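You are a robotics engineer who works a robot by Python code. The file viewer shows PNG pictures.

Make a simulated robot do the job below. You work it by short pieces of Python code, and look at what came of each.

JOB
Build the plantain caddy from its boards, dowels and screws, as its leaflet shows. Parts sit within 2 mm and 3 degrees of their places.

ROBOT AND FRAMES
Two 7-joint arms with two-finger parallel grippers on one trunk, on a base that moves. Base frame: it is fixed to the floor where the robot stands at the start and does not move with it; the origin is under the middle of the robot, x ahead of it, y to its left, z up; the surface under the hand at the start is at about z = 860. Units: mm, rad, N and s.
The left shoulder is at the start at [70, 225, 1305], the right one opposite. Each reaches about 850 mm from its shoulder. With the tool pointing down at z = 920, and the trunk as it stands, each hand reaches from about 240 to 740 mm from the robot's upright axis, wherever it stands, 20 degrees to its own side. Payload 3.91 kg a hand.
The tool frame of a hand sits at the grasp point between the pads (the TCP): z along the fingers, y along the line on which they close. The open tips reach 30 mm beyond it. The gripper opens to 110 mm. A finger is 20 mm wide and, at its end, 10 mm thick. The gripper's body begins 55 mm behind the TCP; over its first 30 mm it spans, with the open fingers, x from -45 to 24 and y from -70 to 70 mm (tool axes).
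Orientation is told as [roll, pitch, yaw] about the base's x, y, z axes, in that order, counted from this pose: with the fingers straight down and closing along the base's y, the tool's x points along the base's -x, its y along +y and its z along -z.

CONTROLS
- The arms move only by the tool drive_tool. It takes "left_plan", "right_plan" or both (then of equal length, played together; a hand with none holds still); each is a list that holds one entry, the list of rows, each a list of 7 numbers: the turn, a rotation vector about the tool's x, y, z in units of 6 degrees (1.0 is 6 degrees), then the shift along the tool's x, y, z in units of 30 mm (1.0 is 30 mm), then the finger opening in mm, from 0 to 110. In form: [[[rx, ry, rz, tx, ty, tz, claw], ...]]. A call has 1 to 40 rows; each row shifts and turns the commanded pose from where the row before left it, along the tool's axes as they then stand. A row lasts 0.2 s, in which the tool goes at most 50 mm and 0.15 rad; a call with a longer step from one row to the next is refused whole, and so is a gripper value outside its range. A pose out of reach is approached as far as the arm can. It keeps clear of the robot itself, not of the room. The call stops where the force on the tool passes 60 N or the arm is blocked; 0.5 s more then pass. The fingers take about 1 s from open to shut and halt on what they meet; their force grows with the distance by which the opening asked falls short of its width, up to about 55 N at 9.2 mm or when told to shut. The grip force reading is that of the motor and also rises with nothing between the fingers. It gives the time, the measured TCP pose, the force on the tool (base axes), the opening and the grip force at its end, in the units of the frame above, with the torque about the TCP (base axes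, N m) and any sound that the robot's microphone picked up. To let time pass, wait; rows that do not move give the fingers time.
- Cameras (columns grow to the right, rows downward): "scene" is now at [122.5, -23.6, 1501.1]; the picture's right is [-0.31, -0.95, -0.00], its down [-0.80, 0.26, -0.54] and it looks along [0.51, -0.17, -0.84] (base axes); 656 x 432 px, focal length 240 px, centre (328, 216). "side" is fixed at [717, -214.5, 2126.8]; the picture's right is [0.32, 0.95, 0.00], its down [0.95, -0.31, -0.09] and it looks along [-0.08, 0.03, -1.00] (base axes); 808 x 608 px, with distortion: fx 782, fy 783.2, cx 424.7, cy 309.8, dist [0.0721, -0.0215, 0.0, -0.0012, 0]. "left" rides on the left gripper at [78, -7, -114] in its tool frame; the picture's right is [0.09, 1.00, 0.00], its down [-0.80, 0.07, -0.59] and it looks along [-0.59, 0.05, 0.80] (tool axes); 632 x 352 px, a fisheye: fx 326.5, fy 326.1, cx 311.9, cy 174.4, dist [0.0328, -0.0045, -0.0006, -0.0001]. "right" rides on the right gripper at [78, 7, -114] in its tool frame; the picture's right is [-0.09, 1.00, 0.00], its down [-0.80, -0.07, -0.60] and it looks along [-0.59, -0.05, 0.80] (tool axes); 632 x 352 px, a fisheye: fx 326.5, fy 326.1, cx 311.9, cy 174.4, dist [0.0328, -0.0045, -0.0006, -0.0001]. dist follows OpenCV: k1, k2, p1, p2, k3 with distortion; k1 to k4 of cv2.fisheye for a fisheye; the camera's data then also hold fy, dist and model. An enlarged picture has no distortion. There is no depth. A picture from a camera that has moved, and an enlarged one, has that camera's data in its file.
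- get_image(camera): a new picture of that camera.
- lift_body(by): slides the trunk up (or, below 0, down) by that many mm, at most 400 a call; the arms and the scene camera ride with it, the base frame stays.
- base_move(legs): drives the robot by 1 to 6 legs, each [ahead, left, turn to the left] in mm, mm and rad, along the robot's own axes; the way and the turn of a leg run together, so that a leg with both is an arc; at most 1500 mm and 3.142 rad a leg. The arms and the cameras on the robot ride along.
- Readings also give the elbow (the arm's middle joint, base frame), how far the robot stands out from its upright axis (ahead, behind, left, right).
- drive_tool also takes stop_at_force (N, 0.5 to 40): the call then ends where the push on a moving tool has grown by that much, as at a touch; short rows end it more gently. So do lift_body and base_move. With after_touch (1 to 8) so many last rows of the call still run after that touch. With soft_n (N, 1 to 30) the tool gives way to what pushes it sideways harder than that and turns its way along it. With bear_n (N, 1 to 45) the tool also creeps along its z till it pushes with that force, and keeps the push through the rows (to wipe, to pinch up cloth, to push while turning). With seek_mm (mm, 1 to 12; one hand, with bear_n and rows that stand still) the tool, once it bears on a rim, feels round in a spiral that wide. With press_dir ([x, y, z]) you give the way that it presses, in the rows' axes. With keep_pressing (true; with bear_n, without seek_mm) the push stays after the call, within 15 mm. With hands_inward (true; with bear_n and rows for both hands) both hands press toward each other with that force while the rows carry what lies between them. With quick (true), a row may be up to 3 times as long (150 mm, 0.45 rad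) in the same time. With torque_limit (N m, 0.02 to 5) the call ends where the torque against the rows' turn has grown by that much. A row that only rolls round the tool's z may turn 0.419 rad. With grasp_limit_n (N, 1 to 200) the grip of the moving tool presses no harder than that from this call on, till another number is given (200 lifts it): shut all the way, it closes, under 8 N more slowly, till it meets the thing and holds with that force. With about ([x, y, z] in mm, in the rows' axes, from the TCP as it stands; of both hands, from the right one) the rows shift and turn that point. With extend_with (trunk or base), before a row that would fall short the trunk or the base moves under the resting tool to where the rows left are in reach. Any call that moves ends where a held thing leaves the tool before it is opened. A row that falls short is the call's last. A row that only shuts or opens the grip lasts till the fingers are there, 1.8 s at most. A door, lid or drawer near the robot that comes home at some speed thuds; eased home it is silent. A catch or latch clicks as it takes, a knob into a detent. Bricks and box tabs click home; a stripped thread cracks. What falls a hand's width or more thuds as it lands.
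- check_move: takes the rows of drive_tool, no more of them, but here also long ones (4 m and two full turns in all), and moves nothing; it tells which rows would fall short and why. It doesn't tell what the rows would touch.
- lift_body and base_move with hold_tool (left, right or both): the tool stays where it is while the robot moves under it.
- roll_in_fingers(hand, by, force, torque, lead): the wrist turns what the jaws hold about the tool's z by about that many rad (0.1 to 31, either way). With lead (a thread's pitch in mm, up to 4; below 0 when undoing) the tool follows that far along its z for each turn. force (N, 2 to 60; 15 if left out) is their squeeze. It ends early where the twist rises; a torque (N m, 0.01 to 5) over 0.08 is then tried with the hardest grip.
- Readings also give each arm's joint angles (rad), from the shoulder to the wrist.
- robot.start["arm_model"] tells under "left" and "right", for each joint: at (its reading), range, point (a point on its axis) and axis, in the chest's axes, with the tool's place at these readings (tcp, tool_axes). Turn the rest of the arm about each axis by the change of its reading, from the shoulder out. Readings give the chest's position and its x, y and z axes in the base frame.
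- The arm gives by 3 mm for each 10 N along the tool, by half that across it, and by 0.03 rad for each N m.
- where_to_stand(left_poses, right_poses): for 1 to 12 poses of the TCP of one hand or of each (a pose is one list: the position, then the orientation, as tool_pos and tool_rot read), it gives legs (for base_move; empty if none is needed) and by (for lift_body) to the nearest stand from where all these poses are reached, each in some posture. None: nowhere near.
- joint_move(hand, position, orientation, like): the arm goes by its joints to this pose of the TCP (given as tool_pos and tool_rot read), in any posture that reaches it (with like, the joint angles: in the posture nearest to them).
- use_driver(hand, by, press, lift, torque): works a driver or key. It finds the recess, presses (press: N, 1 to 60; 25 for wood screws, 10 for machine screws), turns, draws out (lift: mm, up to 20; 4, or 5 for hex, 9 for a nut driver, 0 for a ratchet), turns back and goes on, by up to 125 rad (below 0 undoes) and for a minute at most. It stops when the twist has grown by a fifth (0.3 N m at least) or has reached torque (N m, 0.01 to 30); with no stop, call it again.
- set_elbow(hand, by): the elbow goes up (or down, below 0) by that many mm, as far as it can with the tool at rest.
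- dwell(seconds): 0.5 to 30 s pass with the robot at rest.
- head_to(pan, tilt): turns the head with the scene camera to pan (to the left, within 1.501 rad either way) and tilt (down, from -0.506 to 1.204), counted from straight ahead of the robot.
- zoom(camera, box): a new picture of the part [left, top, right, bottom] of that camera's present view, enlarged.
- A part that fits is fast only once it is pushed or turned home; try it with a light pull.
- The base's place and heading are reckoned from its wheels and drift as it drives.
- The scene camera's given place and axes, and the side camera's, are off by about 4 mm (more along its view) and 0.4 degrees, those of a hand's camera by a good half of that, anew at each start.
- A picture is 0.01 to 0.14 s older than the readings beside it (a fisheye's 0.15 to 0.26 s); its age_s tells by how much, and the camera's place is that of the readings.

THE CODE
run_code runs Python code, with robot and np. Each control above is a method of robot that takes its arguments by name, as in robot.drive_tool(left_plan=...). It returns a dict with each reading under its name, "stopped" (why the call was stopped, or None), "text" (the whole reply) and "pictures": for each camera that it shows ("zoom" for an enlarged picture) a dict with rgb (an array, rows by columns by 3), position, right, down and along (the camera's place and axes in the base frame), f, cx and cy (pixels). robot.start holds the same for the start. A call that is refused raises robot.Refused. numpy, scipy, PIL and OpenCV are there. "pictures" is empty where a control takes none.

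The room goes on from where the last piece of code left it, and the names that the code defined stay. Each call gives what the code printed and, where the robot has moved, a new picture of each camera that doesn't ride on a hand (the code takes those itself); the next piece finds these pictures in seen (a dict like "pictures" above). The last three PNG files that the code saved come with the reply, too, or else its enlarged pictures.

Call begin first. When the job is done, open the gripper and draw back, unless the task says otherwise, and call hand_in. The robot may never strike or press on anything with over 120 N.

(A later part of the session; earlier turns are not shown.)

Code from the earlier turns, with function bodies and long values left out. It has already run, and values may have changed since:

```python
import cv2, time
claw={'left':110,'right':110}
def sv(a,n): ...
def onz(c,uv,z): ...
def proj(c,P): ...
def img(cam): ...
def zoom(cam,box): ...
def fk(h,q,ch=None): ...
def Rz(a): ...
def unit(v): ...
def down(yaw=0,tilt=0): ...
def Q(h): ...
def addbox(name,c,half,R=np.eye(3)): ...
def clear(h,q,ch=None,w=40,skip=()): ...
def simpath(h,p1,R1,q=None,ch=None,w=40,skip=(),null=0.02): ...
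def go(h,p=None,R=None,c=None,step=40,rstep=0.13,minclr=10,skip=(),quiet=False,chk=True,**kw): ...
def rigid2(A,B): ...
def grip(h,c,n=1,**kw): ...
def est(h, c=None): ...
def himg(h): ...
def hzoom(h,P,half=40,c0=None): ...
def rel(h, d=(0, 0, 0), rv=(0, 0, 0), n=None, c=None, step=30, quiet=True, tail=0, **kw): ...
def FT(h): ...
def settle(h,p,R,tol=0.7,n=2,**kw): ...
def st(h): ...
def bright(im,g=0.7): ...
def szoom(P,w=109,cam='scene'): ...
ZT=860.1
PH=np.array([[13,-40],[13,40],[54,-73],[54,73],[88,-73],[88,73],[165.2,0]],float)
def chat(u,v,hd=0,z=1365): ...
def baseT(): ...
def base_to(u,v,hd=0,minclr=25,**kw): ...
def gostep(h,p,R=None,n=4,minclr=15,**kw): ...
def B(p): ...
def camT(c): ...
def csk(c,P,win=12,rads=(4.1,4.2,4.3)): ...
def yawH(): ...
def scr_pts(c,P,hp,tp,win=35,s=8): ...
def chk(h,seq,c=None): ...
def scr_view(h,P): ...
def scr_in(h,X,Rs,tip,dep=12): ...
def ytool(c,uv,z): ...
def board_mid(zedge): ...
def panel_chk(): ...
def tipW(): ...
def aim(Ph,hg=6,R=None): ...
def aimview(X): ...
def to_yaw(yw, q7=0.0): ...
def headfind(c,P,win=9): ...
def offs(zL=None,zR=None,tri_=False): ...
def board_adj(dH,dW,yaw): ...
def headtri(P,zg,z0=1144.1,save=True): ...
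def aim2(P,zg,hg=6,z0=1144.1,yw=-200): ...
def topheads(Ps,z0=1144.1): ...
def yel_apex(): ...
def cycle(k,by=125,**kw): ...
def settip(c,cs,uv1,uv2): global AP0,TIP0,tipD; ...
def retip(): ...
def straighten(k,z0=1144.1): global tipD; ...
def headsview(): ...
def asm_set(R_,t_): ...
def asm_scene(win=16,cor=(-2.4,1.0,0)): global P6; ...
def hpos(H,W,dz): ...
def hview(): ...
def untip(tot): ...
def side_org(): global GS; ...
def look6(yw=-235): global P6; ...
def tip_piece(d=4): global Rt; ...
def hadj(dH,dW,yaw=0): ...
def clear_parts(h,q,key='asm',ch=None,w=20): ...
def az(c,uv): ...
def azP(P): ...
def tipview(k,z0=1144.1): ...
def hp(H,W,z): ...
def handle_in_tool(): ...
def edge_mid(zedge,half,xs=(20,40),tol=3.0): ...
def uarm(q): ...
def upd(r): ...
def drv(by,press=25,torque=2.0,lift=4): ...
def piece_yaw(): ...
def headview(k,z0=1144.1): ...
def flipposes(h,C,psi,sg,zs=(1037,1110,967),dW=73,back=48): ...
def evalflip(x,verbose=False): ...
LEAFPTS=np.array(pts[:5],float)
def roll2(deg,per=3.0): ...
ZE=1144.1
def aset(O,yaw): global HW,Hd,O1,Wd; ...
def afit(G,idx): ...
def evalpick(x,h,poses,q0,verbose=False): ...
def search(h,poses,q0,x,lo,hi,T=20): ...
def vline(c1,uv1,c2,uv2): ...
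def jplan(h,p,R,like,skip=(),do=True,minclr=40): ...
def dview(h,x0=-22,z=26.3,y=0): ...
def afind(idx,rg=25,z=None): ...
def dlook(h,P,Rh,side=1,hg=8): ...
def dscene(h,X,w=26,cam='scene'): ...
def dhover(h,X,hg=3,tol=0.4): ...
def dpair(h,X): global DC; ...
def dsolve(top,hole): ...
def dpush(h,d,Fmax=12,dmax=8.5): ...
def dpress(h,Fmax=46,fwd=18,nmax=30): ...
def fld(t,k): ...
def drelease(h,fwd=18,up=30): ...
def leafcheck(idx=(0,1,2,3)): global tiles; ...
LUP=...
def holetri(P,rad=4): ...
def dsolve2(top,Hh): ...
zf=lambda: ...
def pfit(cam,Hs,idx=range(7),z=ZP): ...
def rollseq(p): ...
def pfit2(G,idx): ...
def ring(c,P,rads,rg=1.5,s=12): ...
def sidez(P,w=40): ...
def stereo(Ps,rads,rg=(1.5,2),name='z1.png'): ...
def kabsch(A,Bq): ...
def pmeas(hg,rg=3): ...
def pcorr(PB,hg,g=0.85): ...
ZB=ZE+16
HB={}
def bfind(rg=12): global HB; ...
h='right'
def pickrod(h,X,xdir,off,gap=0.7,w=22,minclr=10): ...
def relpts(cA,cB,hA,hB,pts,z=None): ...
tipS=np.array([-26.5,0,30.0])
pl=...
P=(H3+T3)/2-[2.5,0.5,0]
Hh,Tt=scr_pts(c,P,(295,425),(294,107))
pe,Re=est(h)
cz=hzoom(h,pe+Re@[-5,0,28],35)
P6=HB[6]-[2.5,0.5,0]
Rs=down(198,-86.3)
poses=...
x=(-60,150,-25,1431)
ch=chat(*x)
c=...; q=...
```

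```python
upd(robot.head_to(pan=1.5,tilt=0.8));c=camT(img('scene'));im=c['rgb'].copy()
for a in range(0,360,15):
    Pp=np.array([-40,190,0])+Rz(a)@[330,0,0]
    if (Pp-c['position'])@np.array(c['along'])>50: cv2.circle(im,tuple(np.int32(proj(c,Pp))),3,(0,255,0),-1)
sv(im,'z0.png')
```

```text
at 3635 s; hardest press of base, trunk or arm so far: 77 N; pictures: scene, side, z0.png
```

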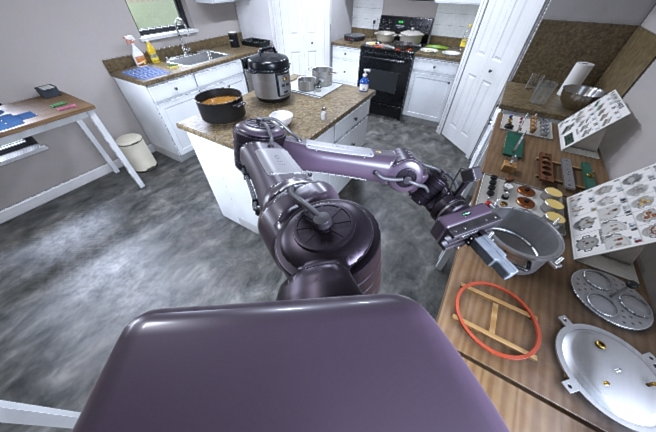

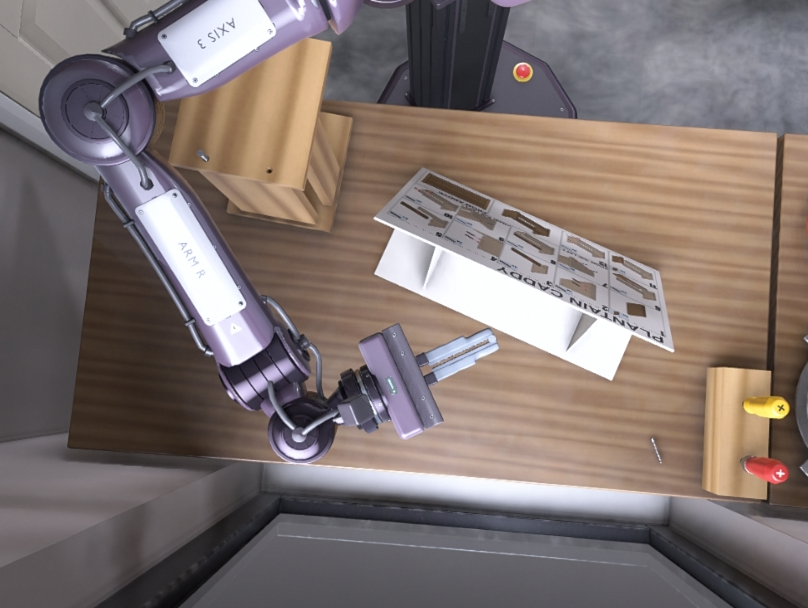

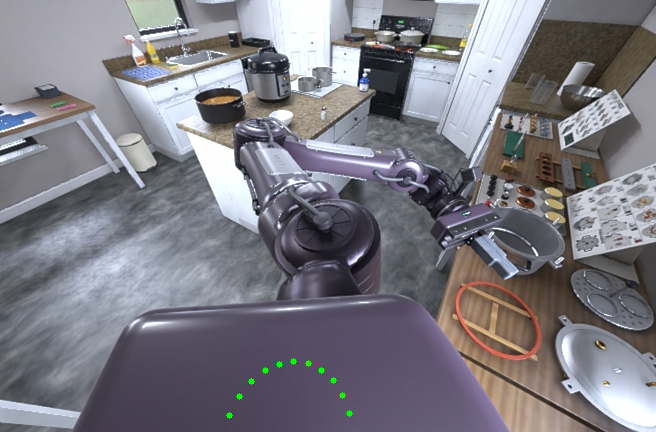

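```python
upd(robot.head_to(pan=-0.3,tilt=0.8))
base_to(60,170,3);base_to(-40,190,-28)
print(st(h));print(st('left'))
bfind(30);print(HB)
```

```text
base [ 62.1 171.    4.1] (63, 'asm', 'blk', 'right') None
base [-41.7 188.3 -27.9] (62, 'asm', 'blk', 'right') None
r p=[ 181.9 -323.1 1300.7] z=[0.56 0.83 0.  ] x=[-0. -0.  1.] F=[ 0.2 -0.5  0. ] M=[0.01 0.03 0.02] w=2.4 g=54.8 q=[ 1.44  1.61 -1.85  1.64  0.29  1.44 -1.7 ] clr=(119, 'wall', 'wrist')
l p=[ 410.9  277.  1298.3] z=[-0.17 -0.98 -0.09] x=[-0.01 -0.08  1.  ] F=[-0.  -0.4  0.2] M=[ 0.   -0.01  0.01] w=0.0 g=42.6 q=[ 1.74  2.03 -1.95  2.14 -0.4   1.07 -2.15] clr=(232, 'leaf', 'body')
[4.4, 4.0, 3.8] [[25.1, -12.2], [3.8, 4.3], [3.2, 3.8]]
O [ 521.66 -188.51 1144.1 ] yaw -6.17 resid(H,W) [[-14.9, -9.97], [6.96, 4.22], [7.94, 5.75]]
{0: array([ 504.43, -226.88, 1160.1 ]), 1: array([ 513.03, -147.34, 1160.1 ]), 6: array([ 357.41, -170.75, 1160.1 ])}
at 3641 s; hardest press of base, trunk or arm so far: 77 N; pictures: scene, side, z0.png
```

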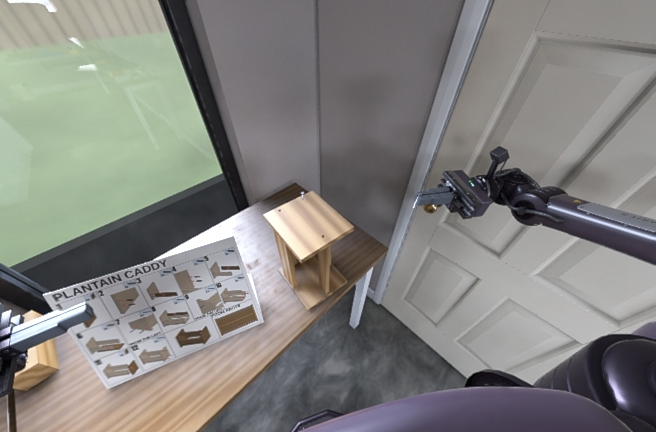

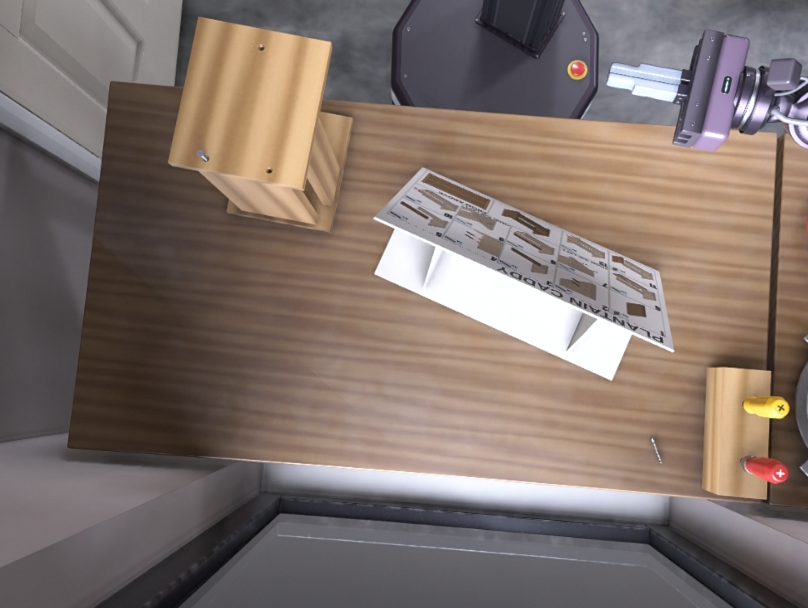

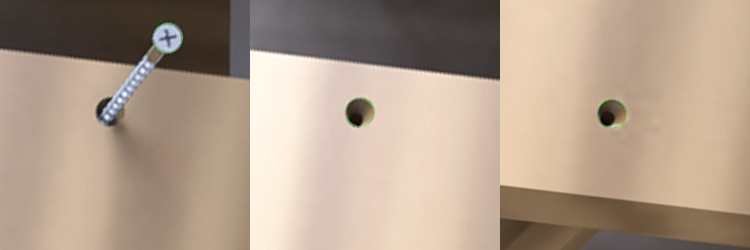

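```python
aset(np.array([514.5,-183.8]),-7.0)
HS={0:22.1,1:0,6:0}
def bfind(rg=12):
    global HB,GB
    Ps=[hp(*PH[i][:2],ZB+HS[i]) for i in(0,1,6)];res=[csk(szoom(P,60),P,rg+6,rads=(4.0,4.1) if HS[i]>0 else (4.1,4.2,4.3)) for i,P in zip((0,1,6),Ps)];G=np.array([r[0] for r in res]);print([round(r[2],1) for r in res],(G-Ps)[:,:2].round(1).tolist())
    GB=G.copy();G[:,2]=ZE
    sv(np.hstack([cv2.resize(r[3],(250,250)) for r in res]),'z0.png');afit(G,[0,1,6]);HB={i:hp(*PH[i][:2],ZB) for i in(0,1,6)}
bfind(6);print(HB)
P6=HB[6]-[2.5,0,0];Rs=down(198,-86.3);tipS=np.array([-26.5,0,29.5])
gostep(h,P6+[0,0,85]-Rs@tipS,Rs,n=4,minclr=20)
go(h,P6+[0,0,14]-Rs@tipS,Rs,skip=('asm',));pe,Re=settle(h,P6+[0,0,8]-Rs@tipS,Rs);print(pe+Re@tipS-P6)
SOFF=np.zeros(3)
cA=szoom(HB[6]+[0,0,14],40);cB=szoom(HB[6]+[0,0,14],50,'side')
sv(cA['rgb'],'z0.png');sv(cB['rgb'],'z1.png')
```

```text
[4.4, 4.0, 3.8] [[0.5, -0.7], [0.2, 0.1], [-0.3, -0.6]]
O [ 514.63 -184.   1144.1 ] yaw -6.83 resid(H,W) [[-0.3, -0.38], [-0.12, 0.33], [0.42, 0.05]]
{0: array([ 496.97, -222.17, 1160.1 ]), 1: array([ 506.49, -142.74, 1160.1 ]), 6: array([ 350.61, -164.35, 1160.1 ])}
r p=[ 324.6 -172.9 1273.3] z=[ 0.95  0.31 -0.07] x=[0.06 0.02 1.  ] F=[ 1.4  0.2 -0.7] M=[-0.02 -0.03  0.02] w=2.4 g=55.0 q=[ 1.27  1.46 -1.81  2.23  0.33  0.07 -1.93] clr=(79, 'asm', 'fing')
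r p=[ 322.6 -174.5 1202.3] z=[ 0.95  0.31 -0.07] x=[0.06 0.02 1.  ] F=[0. 0. 0.] M=[ 0.01  0.   -0.02] w=2.4 g=54.5 q=[ 1.2   1.33 -1.97  2.09  0.53  0.13 -2.02] clr=(6, 'asm', 'fing')
[0.19 0.43 7.17]
at 3649 s; hardest press of base, trunk or arm so far: 77 N; pictures: scene, side, z0.png, z1.png
```

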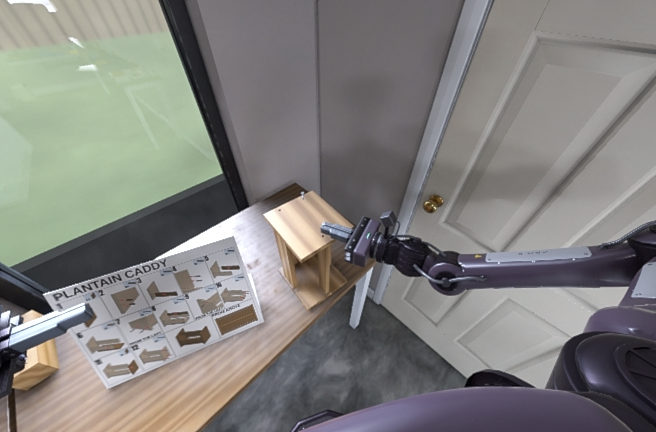

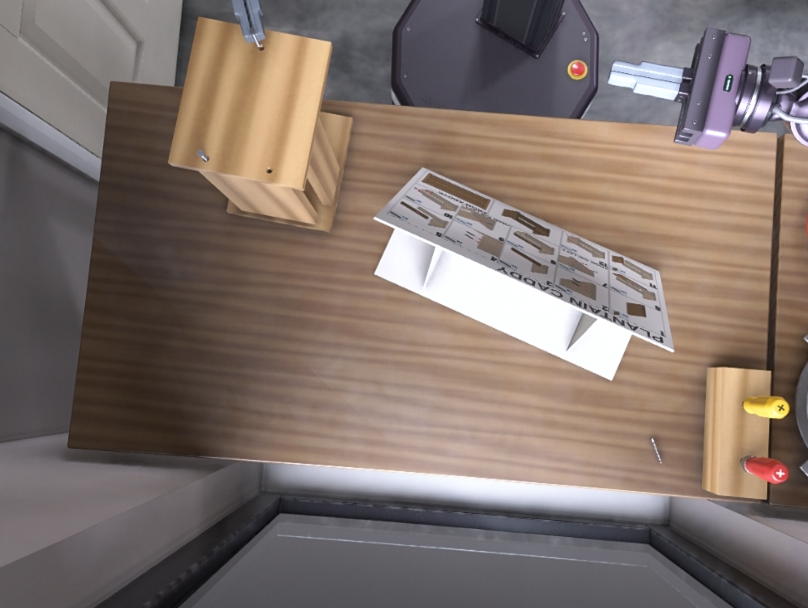

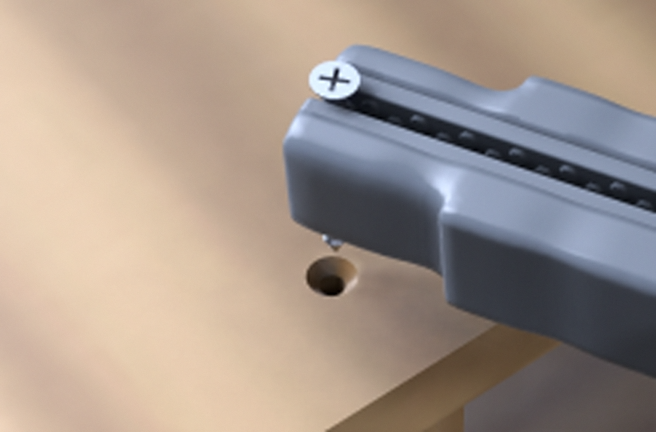

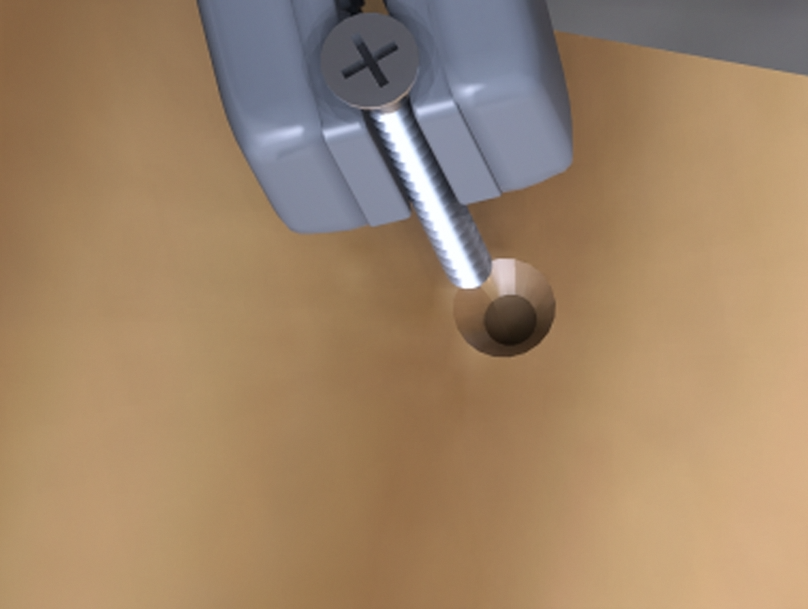

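```python
o=relpts(cA,cB,(332,276),(504.5,307),[((335,79),(370,61)),((334,238),(468,266))])
ax=unit(o[0]-o[1]);t=o[0]-ax*40;print(ax,'tip',t)
sv(cv2.resize(cA['rgb'][30:330,220:440],None,fx=3,fy=3,interpolation=cv2.INTER_CUBIC),'z0.png')
```

```text
[-0.08 -1.21 46.25] [0.16 0.16]
[ 0.33 -1.08  8.47] [0.14 0.14]
[-0.01 -0.    1.  ] tip [ 0.35 -1.07  6.25]
at 3649 s; hardest press of base, trunk or arm so far: 77 N; pictures: z0.png
```

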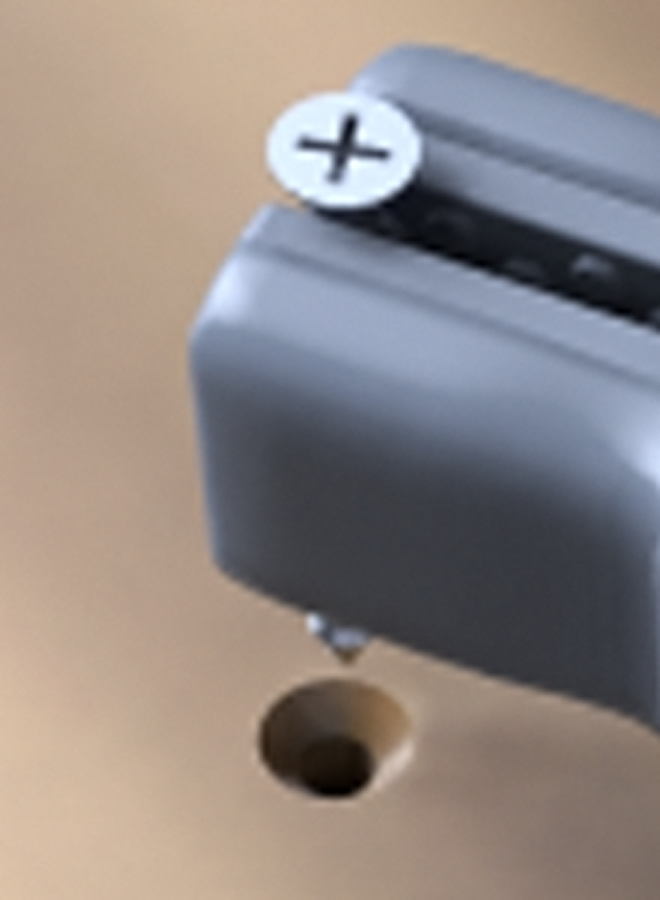

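```python
pe,Re=est(h);X=pe+Re@tipS-t;print(X)
scr_in(h,X,Re,tipS,dep=13.5)
cA=szoom(HB[6]+[0,0,14],40);cB=szoom(HB[6]+[0,0,14],50,'side')
sv(cA['rgb'],'z0.png');sv(cB['rgb'],'z1.png')
```

```text
[ 347.94 -162.84 1161.02]
err [ 0.13  0.   -3.4 ]
[-0.22 -0.15 -1.46] [-0.1  -0.37  0.18]
[0.07 0.55 0.24] [-0.2   0.24  0.2 ]
[0.1  0.24 1.46] [-0.08 -0.08  0.11]
[1.24 0.54 3.35] [-0.18  0.11  0.09]
[0.39 0.63 4.81] [-0.21  0.16  0.73]
[1.49 0.5  5.97] [0.66 0.4  0.54]
[0.03 0.61 7.68] [0.44 0.42 0.03]
[-0.11  0.37  8.54] [ 0.23  0.19 -0.01]
[ 0.19  1.   10.52] [-0.27  0.17 -0.18]
[-0.14  0.56 11.63] [0.15 0.06 0.36]
[-0.02  0.07 13.79] [-0.32  0.24 -0.26]
at 3661 s; hardest press of base, trunk or arm so far: 77 N; pictures: scene, side, z0.png, z1.png
```

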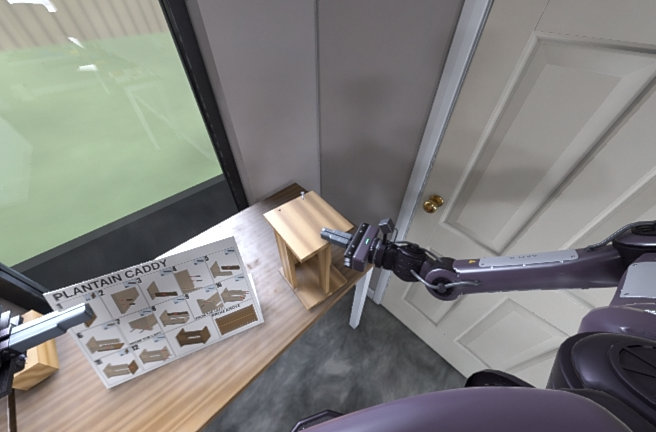

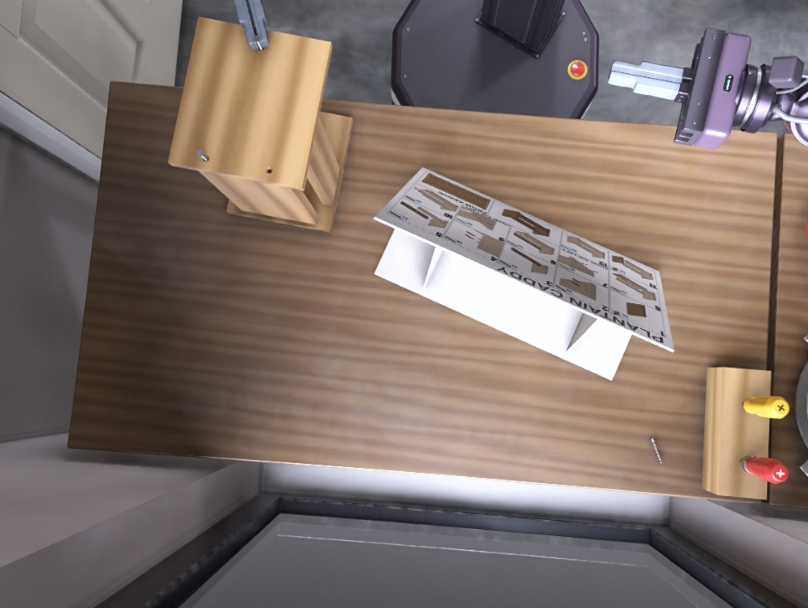

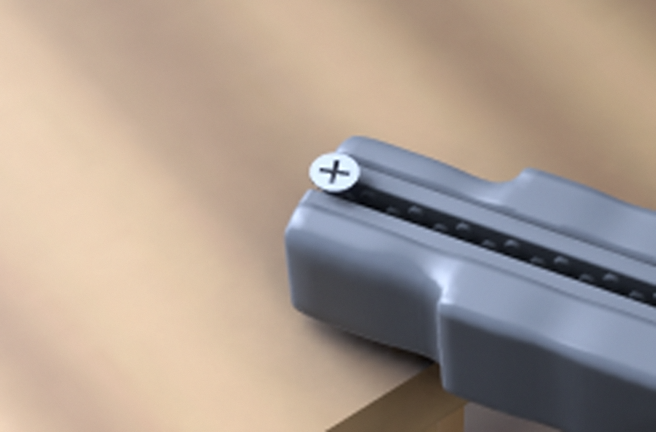

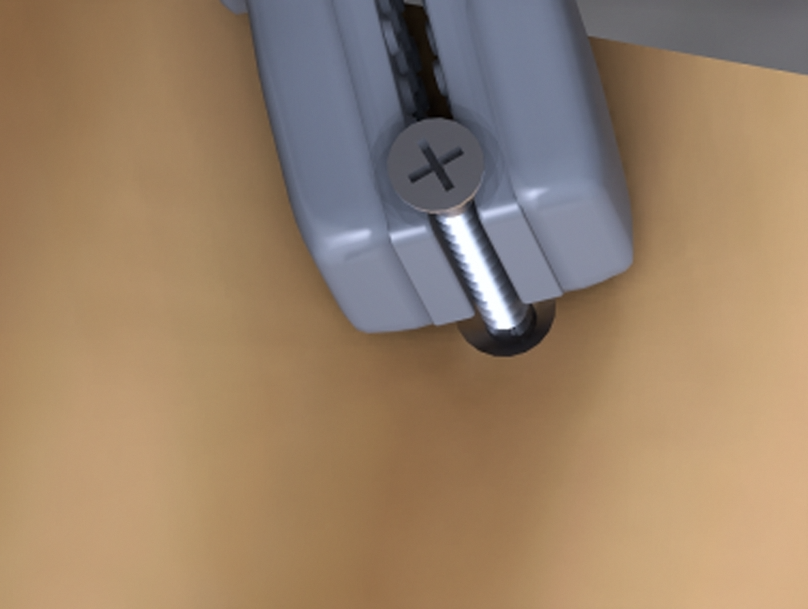

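```python
rel(h,[0,0,-1.0],n=1,tail=3);print(FT(h))
grip(h,16,n=2)
pe,Re=est(h);rel(h,-Re[:,2]*40+[0,0,2],n=3,tail=1);print(st(h))
cA=szoom(HB[6]+[0,0,14],40);cB=szoom(HB[6]+[0,0,14],50,'side')
sv(cA['rgb'],'z0.png');sv(cB['rgb'],'z1.png')
```

```text
[ 0.02  0.27 -0.03]
r p=[ 283.7 -183.9 1178.5] z=[ 0.95  0.31 -0.06] x=[0.06 0.02 1.  ] F=[-0.1 -0.1  0.1] M=[-0.03 -0.   -0.02] w=16.4 g=0.1 q=[ 1.11  1.41 -2.    2.09  0.6   0.23 -2.07] clr=(5, 'asm', 'fing')
at 3664 s; hardest press of base, trunk or arm so far: 77 N; pictures: scene, side, z0.png, z1.png
```

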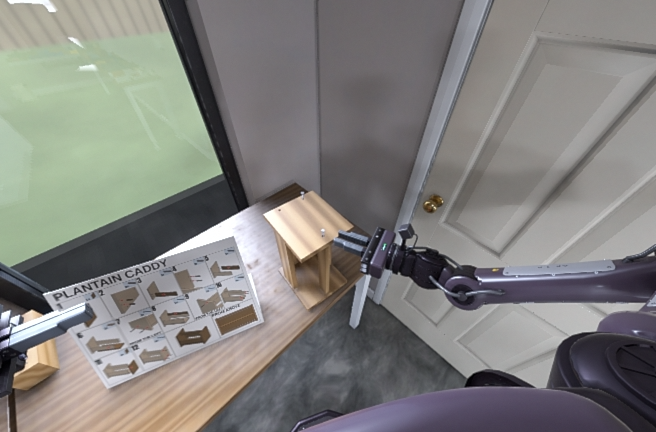

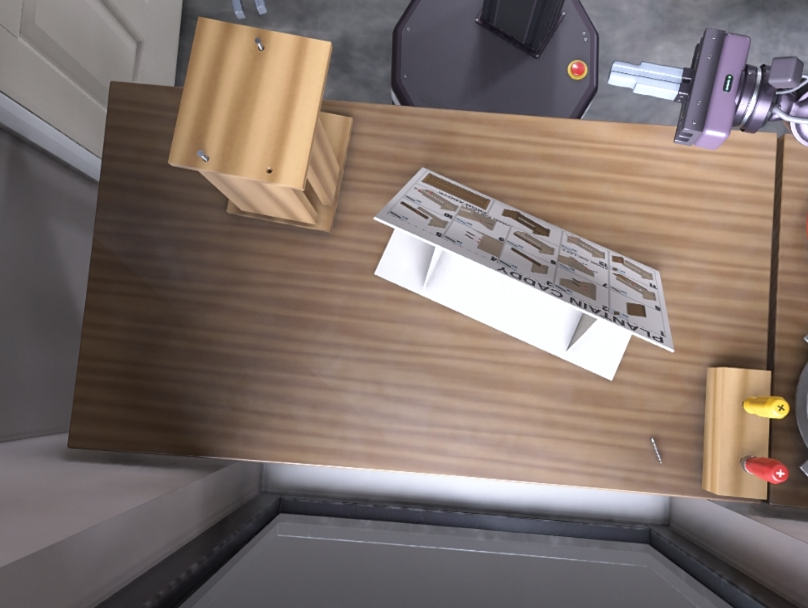

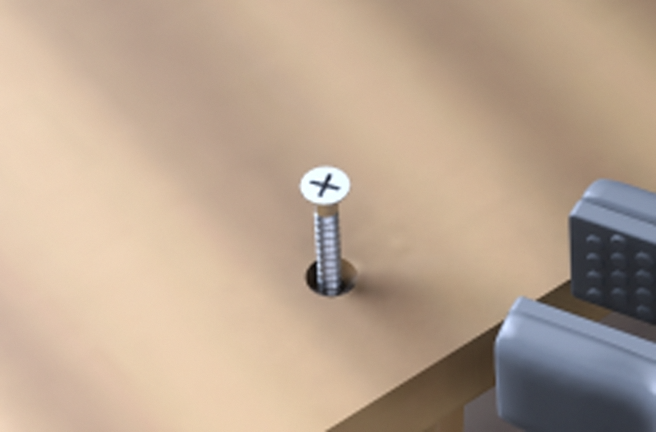

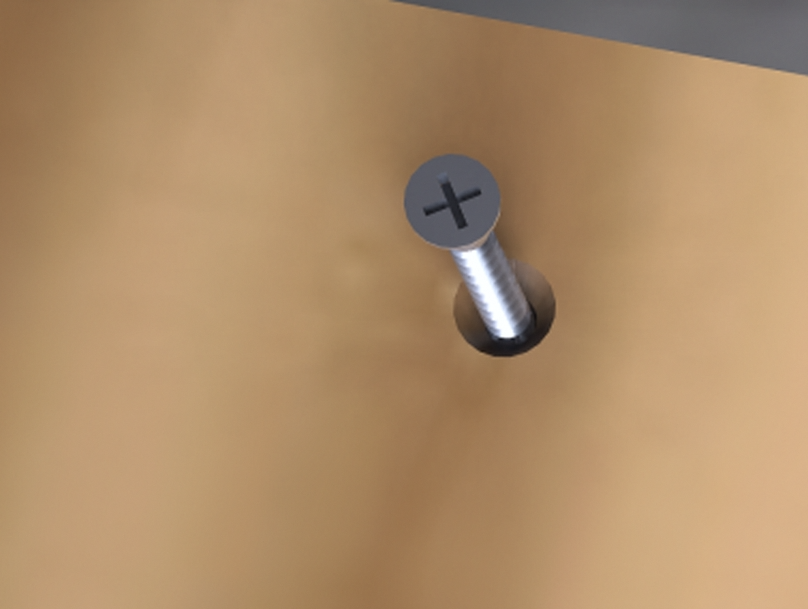

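```python
o=relpts(cA,cB,(332,276),(504.5,307),[((325,185),(452.5,201))]);HS[6]=o[0][2]
rel(h,[-15,-5,0],n=1);rel(h,[0,0,115],n=4)
gostep(h,B([440,-340,1300]),down(265+baseT()[2],-90),n=3,minclr=20)
print(LUP)
H4=np.array([814,444,ZT+4]);T4=np.array([851,459,ZT+1]);xd=unit((H4-T4)*[1,1,0]);yw=np.rad2deg(np.arctan2(-xd[1],-xd[0]));print(yw)
Pk=H4-xd*13.5;Pk[2]=ZT+30
for x in [(168,160,-30,1431),(165,190,-30,1431),(165,220,-35,1431)]:
    ch=chat(*x);q=Q('left');print(x,fk('left',q,ch)[0].round(),clear('right',Q('right'),ch))
    pl=[([760,230,1230],down(-240,-45)),([800,330,1120],down(-170,-5)),([820,400,1050],down(-90)),([822,430,990],down(-30)),(Pk+[0,0,40],down(yw)),(Pk,down(yw))]
    for p,R in pl:
        q,e,c=simpath('left',np.array(p,float),R,q,ch,24,(),null=0.05);print('  ',q,e,c)
sv(img('side')['rgb'],'z0.png')
```

```text
[ 0.72  0.45 22.26] [0.01 0.01]
r p=[ 187.2 -316.7 1298.4] z=[0.54 0.84 0.  ] x=[-0.01  0.    1.  ] F=[ 0.5 -0.3  0.7] M=[-0.    0.01 -0.01] w=16.4 g=0.1 q=[ 1.28  1.58 -1.7   1.62  0.32  1.44 -1.68] clr=(121, 'wall', 'wrist')
[(array([ 812.,  385., 1020.]), array([[ 0.74, -0.67,  0.  ],
       [-0.67, -0.74,  0.  ],
       [ 0.  ,  0.  , -1.  ]])), (array([ 800.,  335., 1120.]), array([[ 0.66, -0.74,  0.12],
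       [-0.73, -0.67, -0.13],
       [ 0.17,  0.  , -0.98]])), (array([ 760.,  235., 1230.]), array([[ 0.35, -0.87,  0.35],
       [-0.61, -0.5 , -0.61],
       [ 0.71,  0.  , -0.71]])), (array([ 685.,  185., 1290.]), array([[-0.04, -0.98, -0.17],
       [-0.2 ,  0.17, -0.96],
       [ 0.98,  0.  , -0.21]]))]
22.06789956241022
(168, 160, -30, 1431) [ 622.  236. 1302.] (89, 'wall', 'wrist')
   [ 1.56  1.73 -1.61  2.1  -0.75  0.09 -1.7 ] 0.0 (121, 'leaf', 'blk')
   [ 1.51  1.29 -1.65  1.56 -1.39 -0.09 -0.61] 0.0 (91, 'leaf', 'blk')
   [ 1.4   1.26 -1.75  1.26 -1.23  0.05  0.53] 0.0 (47, 'backL', 'cam')
   [ 1.17  1.21 -1.65  1.1  -1.1   0.08  1.48] 0.0 (32, 'backL', 'body')
   [ 0.94  1.08 -1.48  0.83 -1.03  0.09  2.24] 0.0 (34, 'red', 'body')
   [ 0.88  0.95 -1.48  0.63 -0.97  0.14  2.18] 0.0 (29, 'block', 'body')
(165, 190, -30, 1431) [ 619.  266. 1302.] (112, 'asm', 'fing')
   [ 1.59  1.64 -1.64  2.09 -0.75  0.04 -1.64] 0.0 (120, 'leaf', 'blk')
   [ 1.55  1.21 -1.7   1.55 -1.38 -0.08 -0.54] 0.0 (91, 'leaf', 'blk')
   [ 1.43  1.2  -1.78  1.26 -1.23  0.05  0.6 ] 0.0 (47, 'backL', 'cam')
   [ 1.2   1.16 -1.67  1.11 -1.11  0.06  1.54] 0.0 (32, 'backL', 'body')
   [ 0.97  1.04 -1.49  0.85 -1.04  0.06  2.29] 0.0 (34, 'red', 'body')
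   [ 0.9   0.92 -1.48  0.66 -0.98  0.1   2.23] 0.0 (29, 'block', 'body')
(165, 220, -35, 1431) [ 624.  256. 1302.] (110, 'asm', 'fing')
   [ 1.58  1.72 -1.63  2.14 -0.75 -0.01 -1.6 ] 0.0 (121, 'leaf', 'blk')
   [ 1.52  1.3  -1.67  1.6  -1.39 -0.1  -0.48] 0.0 (91, 'leaf', 'blk')
   [ 1.4   1.3  -1.75  1.35 -1.23  0.03  0.67] 0.0 (47, 'backL', 'cam')
   [ 1.17  1.27 -1.66  1.21 -1.08  0.05  1.62] 0.0 (32, 'backL', 'body')
   [ 0.91  1.16 -1.48  0.99 -1.    0.06  2.41] 0.0 (34, 'red', 'body')
   [ 0.84  1.04 -1.47  0.82 -0.94  0.09  2.35] 0.0 (29, 'block', 'body')
at 3670 s; hardest press of base, trunk or arm so far: 77 N; pictures: scene, side, z0.png
```

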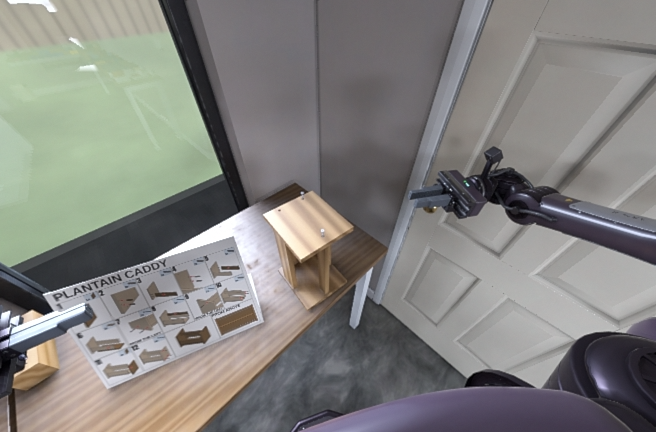

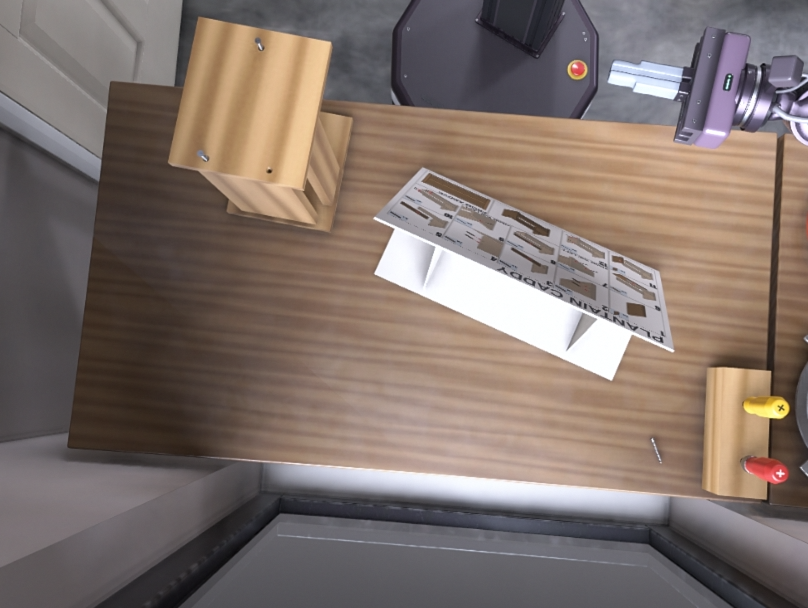

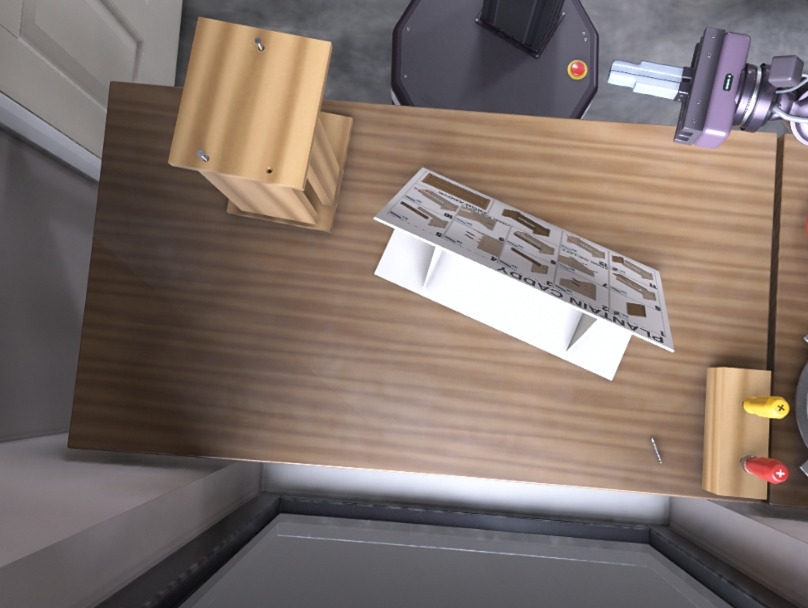

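```python
base_to(163,200,-33)
upd(robot.head_to(pan=0.8,tilt=0.8))
c=camT(img('scene'));im=c['rgb'].copy()
for Pp in list(LEAFPTS)+[H4,T4,np.array([734,572,1057.5]),np.array([833,572,1057.5])]:
    cv2.circle(im,tuple(np.int32(proj(c,Pp))),2,(0,255,0),-1)
sv(cv2.resize(im,None,fx=1.5,fy=1.5),'z0.png')
cz=szoom([800,500,960],130);im=cz['rgb'].copy()
for Pp in list(LEAFPTS)+[H4,T4,np.array([734,572,1057.5]),np.array([833,572,1057.5])]:
    cv2.circle(im,tuple(np.int32(proj(cz,Pp))),3,(0,255,0),-1)
sv(im,'z1.png');print(st('left'))
```

```text
base [159.8 199.1 -32.7] (114, 'asm', 'fing', 'right') None
l p=[ 619.   249.6 1299.9] z=[-0.26 -0.96 -0.09] x=[-0.02 -0.08  1.  ] F=[0.1 0.8 0.2] M=[-0.04 -0.01  0.01] w=0.0 g=42.5 q=[ 1.74  2.03 -1.96  2.14 -0.4   1.07 -2.16] clr=(128, 'leaf', 'blk')
at 3674 s; hardest press of base, trunk or arm so far: 77 N; pictures: scene, side, z0.png, z1.png
```

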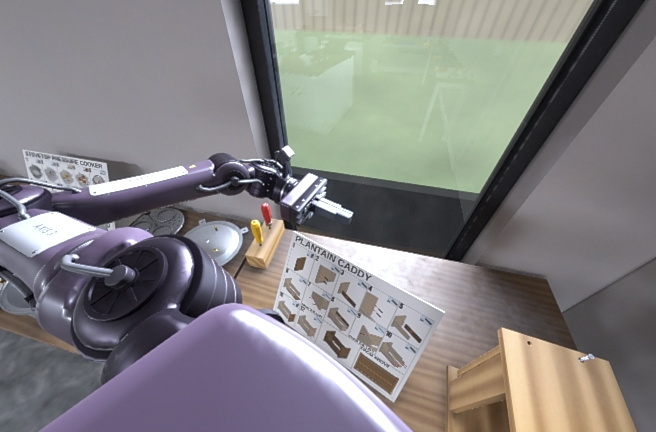

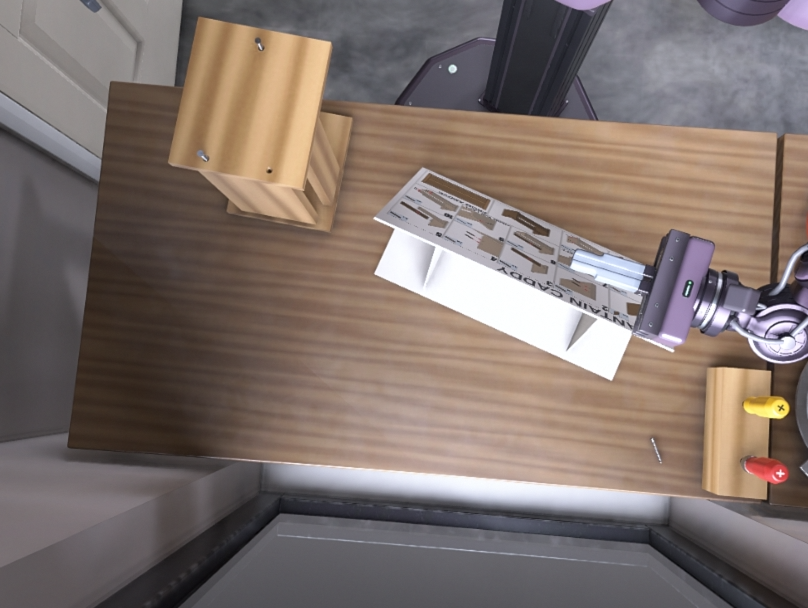

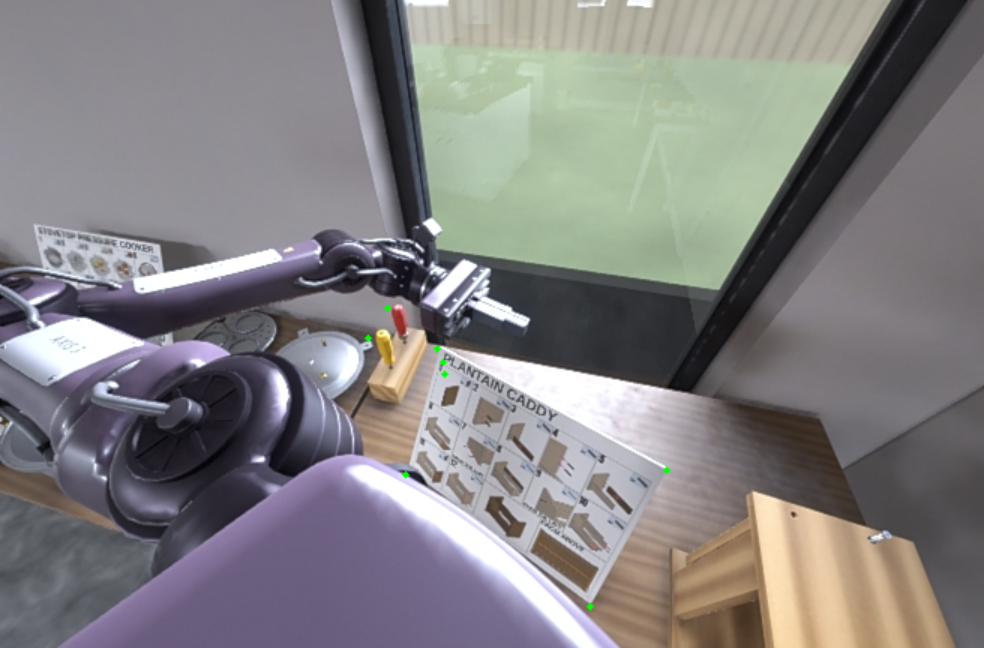

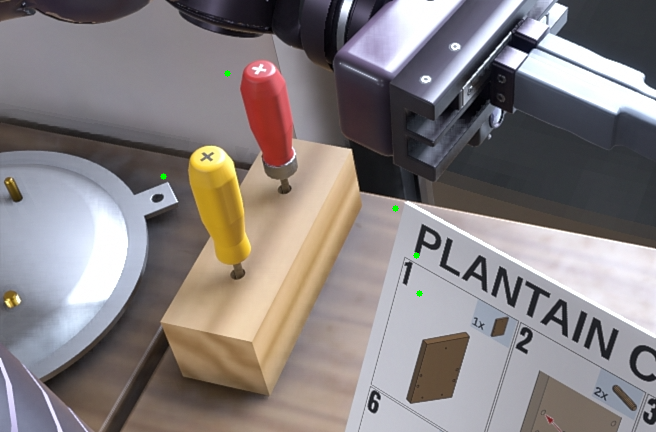

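```python
Yh=onz(cz,(237,274),929.7);Rh=onz(cz,(284,188),929.7);Yt=onz(cz,(207,157),1057.5);Rt=onz(cz,(260,68),1057.5);print(Yh,Rh,Yt,Rt,onz(cz,(405,201),1127),LEAFPTS)
for px in [(163,322),(252,341),(352,148)]: print(onz(cz,px,929.7))
cs=camT(zoom('side',[630,340,808,510]));sv(cs['rgb'],'z1.png')
```

```text
[755.8  558.61 929.7 ] [842.06 557.72 929.7 ] [ 756.    551.91 1057.5 ] [ 843.71  552.5  1057.5 ] [ 693.59  386.39 1127.  ] [[ 403.   47.  860.]
 [ 544.  442.  860.]
 [ 543.   -4. 1127.]
 [ 687.  390. 1127.]
 [ 300. -475.  860.]]
[704.54 592.1  929.7 ]
[703.72 523.99 929.7 ]
[894.48 520.97 929.7 ]
at 3674 s; hardest press of base, trunk or arm so far: 77 N; pictures: z1.png
```

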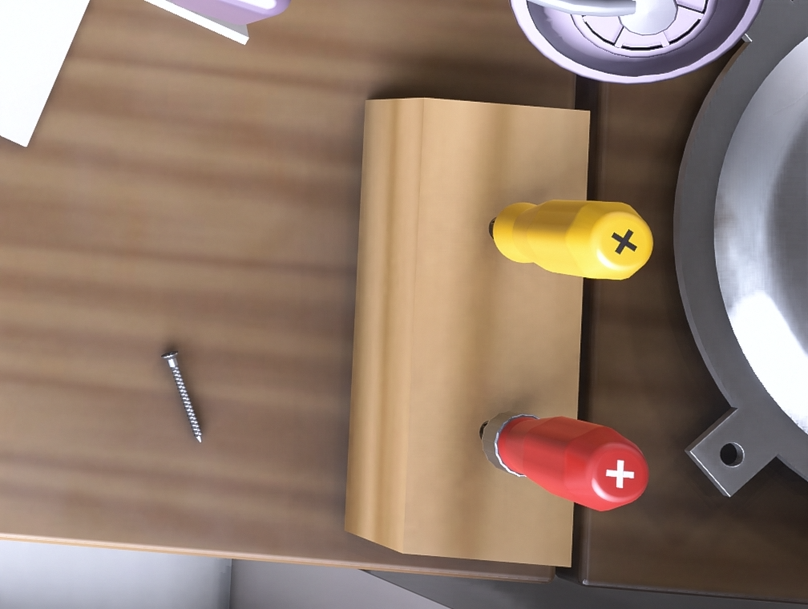

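```python
A=np.array([onz(cs,p,929.7) for p in [(423,97),(590,111),(404,553)]]);G=np.array([[703.7,524,929.7],[704.5,592.1,929.7],[894.5,521,929.7]])
R_,t_=rigid2(A[:,:2],G);print(A,R_,t_)
def regs(P): return np.r_[R_@P[:2]+np.array(t_)[:2],P[2]]
H4=regs(onz(cs,(170,354),ZT+4));T4=regs(onz(cs,(199,442),ZT+1));print(H4,T4)
addbox('block',np.array([799,557,895.]),[97,36,35],np.eye(3));addbox('red',np.array([843,555,993.]),[16,16,65],np.eye(3));addbox('yellow',np.array([756,555,993.]),[16,16,65],np.eye(3))
xd=unit((H4-T4)*[1,1,0]);yw=np.rad2deg(np.arctan2(-xd[1],-xd[0]));print(yw)
Pk=H4-xd*13.5;Pk[2]=ZT+30;h='left';q=Q(h)
pl=[([760,230,1230],down(-240,-45)),([800,330,1120],down(-170,-5)),([805,370,1050],down(-90)),([810,395,1000],down(-20)),(Pk+xd*8+[0,0,38],down(yw)),(Pk,down(yw))]
for p,R in pl:
    q,e,c=simpath('left',np.array(p,float),R,q,None,24,(),null=0.05);print('  ',q,e,c)
print(clear_parts(h,q,'red'),clear_parts(h,q,'block'),clear_parts(h,q,'leaf'),clear_parts(h,q,'backL'))
sv(cs['rgb'],'z1.png')
```

```text
[[694.78 526.01 929.7 ]
 [695.62 596.57 929.7 ]
 [884.78 525.53 929.7 ]] [[ 1.    0.01  0.  ]
 [-0.01  1.   -0.  ]
 [-0.    0.    1.  ]] [6.31 0.3  0.  ]
Traceback (most recent call last):
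  File "code368", line 4, in <module>
    H4=regs(onz(cs,(170,354),ZT+4));T4=regs(onz(cs,(199,442),ZT+1));print(H4,T4)
  File "code368", line 3, in regs
    def regs(P): return np.r_[R_@P[:2]+np.array(t_)[:2],P[2]]
                              ~~^~~~~~
ValueError: matmul: Input operand 1 has a mismatch in its core dimension 0, with gufunc signature (n?,k),(k,m?)->(n?,m?) (size 2 is different from 3)
at 3674 s; hardest press of base, trunk or arm so far: 77 N; pictures: none, as the robot has not moved
```

```python
def regs(P): return R_@P+t_
H4=regs(onz(cs,(170,354),ZT+4));T4=regs(onz(cs,(199,442),ZT+1));print(H4,T4)
addbox('block',np.array([799,557,895.]),[97,36,35],np.eye(3));addbox('red',np.array([843,555,993.]),[16,16,65],np.eye(3));addbox('yellow',np.array([756,555,993.]),[16,16,65],np.eye(3))
xd=unit((H4-T4)*[1,1,0]);yw=np.rad2deg(np.arctan2(-xd[1],-xd[0]));print(yw)
Pk=H4-xd*13.5;Pk[2]=ZT+30;h='left';q=Q(h)
pl=[([760,230,1230],down(-240,-45)),([800,330,1120],down(-170,-5)),([805,370,1050],down(-90)),([810,395,1000],down(-20)),(Pk+xd*8+[0,0,38],down(yw)),(Pk,down(yw))]
for p,R in pl:
    q,e,c=simpath('left',np.array(p,float),R,q,None,24,(),null=0.05);print('  ',q,e,c)
print(clear_parts(h,q,'red'),clear_parts(h,q,'block'),clear_parts(h,q,'leaf'),clear_parts(h,q,'backL'))
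sv(cs['rgb'],'z1.png')
```

```text
[822.   439.59 864.1 ] [859.78 454.85 861.1 ]
21.99370088847272
   [ 1.58  1.69 -1.63  2.09 -0.75  0.03 -1.64] 0.0 (120, 'leaf', 'blk')
   [ 1.53  1.26 -1.68  1.55 -1.38 -0.08 -0.54] 0.0 (91, 'leaf', 'blk')
   [ 1.42  1.24 -1.77  1.36 -1.23  0.02  0.7 ] 0.0 (40, 'leaf', 'body')
   [ 1.21  1.21 -1.66  1.23 -1.13  0.02  1.83] 0.0 (28, 'leaf', 'cam')
   [ 0.97  1.07 -1.52  0.87 -1.02  0.09  2.34] 0.0 (26, 'red', 'body')
   [ 0.91  0.92 -1.52  0.6  -0.97  0.16  2.25] 0.0 (21, 'red', 'body')
{'upper': 283, 'fore': 84, 'wrist': 41, 'wrist2': 44, 'body': 21, 'cam': 111, 'blk': 61, 'fing': 70} {'upper': 330, 'fore': 182, 'wrist': 113, 'wrist2': 71, 'body': 24, 'cam': 105, 'blk': 54, 'fing': 52} {'upper': 146, 'fore': 57, 'wrist': 94, 'wrist2': 110, 'body': 166, 'cam': 88, 'blk': 215, 'fing': 209} {'upper': 252, 'fore': 34, 'wrist': 30, 'wrist2': 35, 'body': 50, 'cam': 135, 'blk': 30, 'fing': 75}
at 3674 s; hardest press of base, trunk or arm so far: 77 N; pictures: z1.png
```

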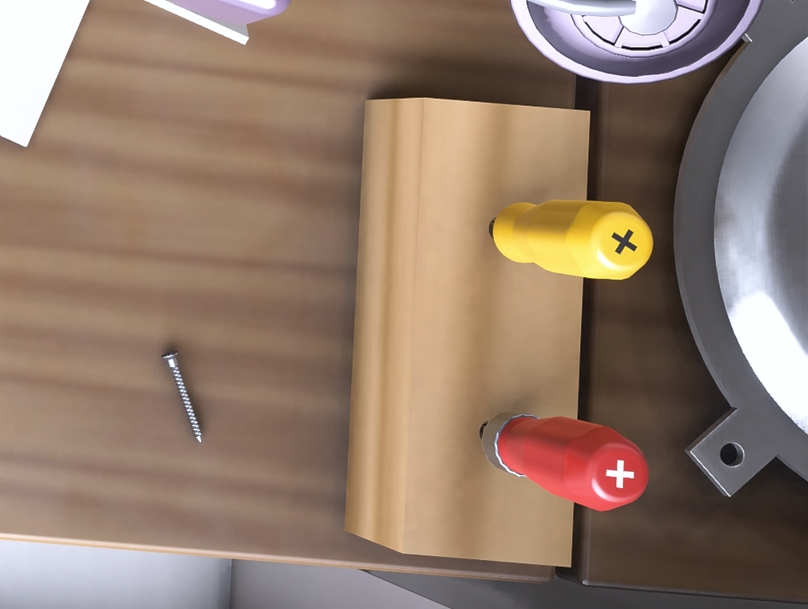

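```python
pl[2]=([815,375,1060],down(-90));pl[3]=([822,410,995],down(-20))
claw[h]=24
for p,R in pl[:3]: gostep(h,p,R,n=3,minclr=25)
sv(himg(h)['rgb'],'z0.png')
q=Q(h)
for p,R in pl[3:]:
    q,e,c=simpath('left',np.array(p,float),R,q,None,24,(),null=0.05);print('  ',q,e,c)
print(chk(h,pl[3:]))
```

```text
l p=[ 761.   229.6 1231.9] z=[ 0.35 -0.61 -0.71] x=[ 0.35 -0.61  0.71] F=[-0.2 -0.3  0. ] M=[-0.01 -0.04 -0.01] w=24.1 g=0.0 q=[ 1.73  1.71 -1.77  2.11 -0.76  0.02 -1.66] clr=(128, 'leaf', 'blk')
l p=[ 800.1  330.8 1119.8] z=[ 0.09  0.01 -1.  ] x=[0.98 0.17 0.09] F=[-0.1 -0.  -0.3] M=[0.03 0.06 0.04] w=24.1 g=0.1 q=[ 1.62  1.28 -1.81  1.57 -1.33 -0.06 -0.53] clr=(89, 'leaf', 'blk')
l p=[ 815.1  375.7 1059.7] z=[-0.01  0.01 -1.  ] x=[-0.    1.    0.01] F=[ 0.4 -0.5  0.2] M=[0.01 0.   0.  ] w=24.1 g=0.0 q=[ 1.42  1.25 -1.74  1.34 -1.26  0.02  0.67] clr=(49, 'leaf', 'body')
   [ 1.19  1.2  -1.65  1.16 -1.11  0.04  1.77] 0.0 (44, 'backL', 'body')
   [ 0.95  1.08 -1.5   0.88 -1.01  0.08  2.34] 0.0 (26, 'red', 'body')
   [ 0.9   0.93 -1.5   0.62 -0.96  0.14  2.25] 0.0 (21, 'red', 'body')
(17, 'every row is in reach')
at 3685 s; hardest press of base, trunk or arm so far: 77 N; pictures: scene, side, z0.png
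```

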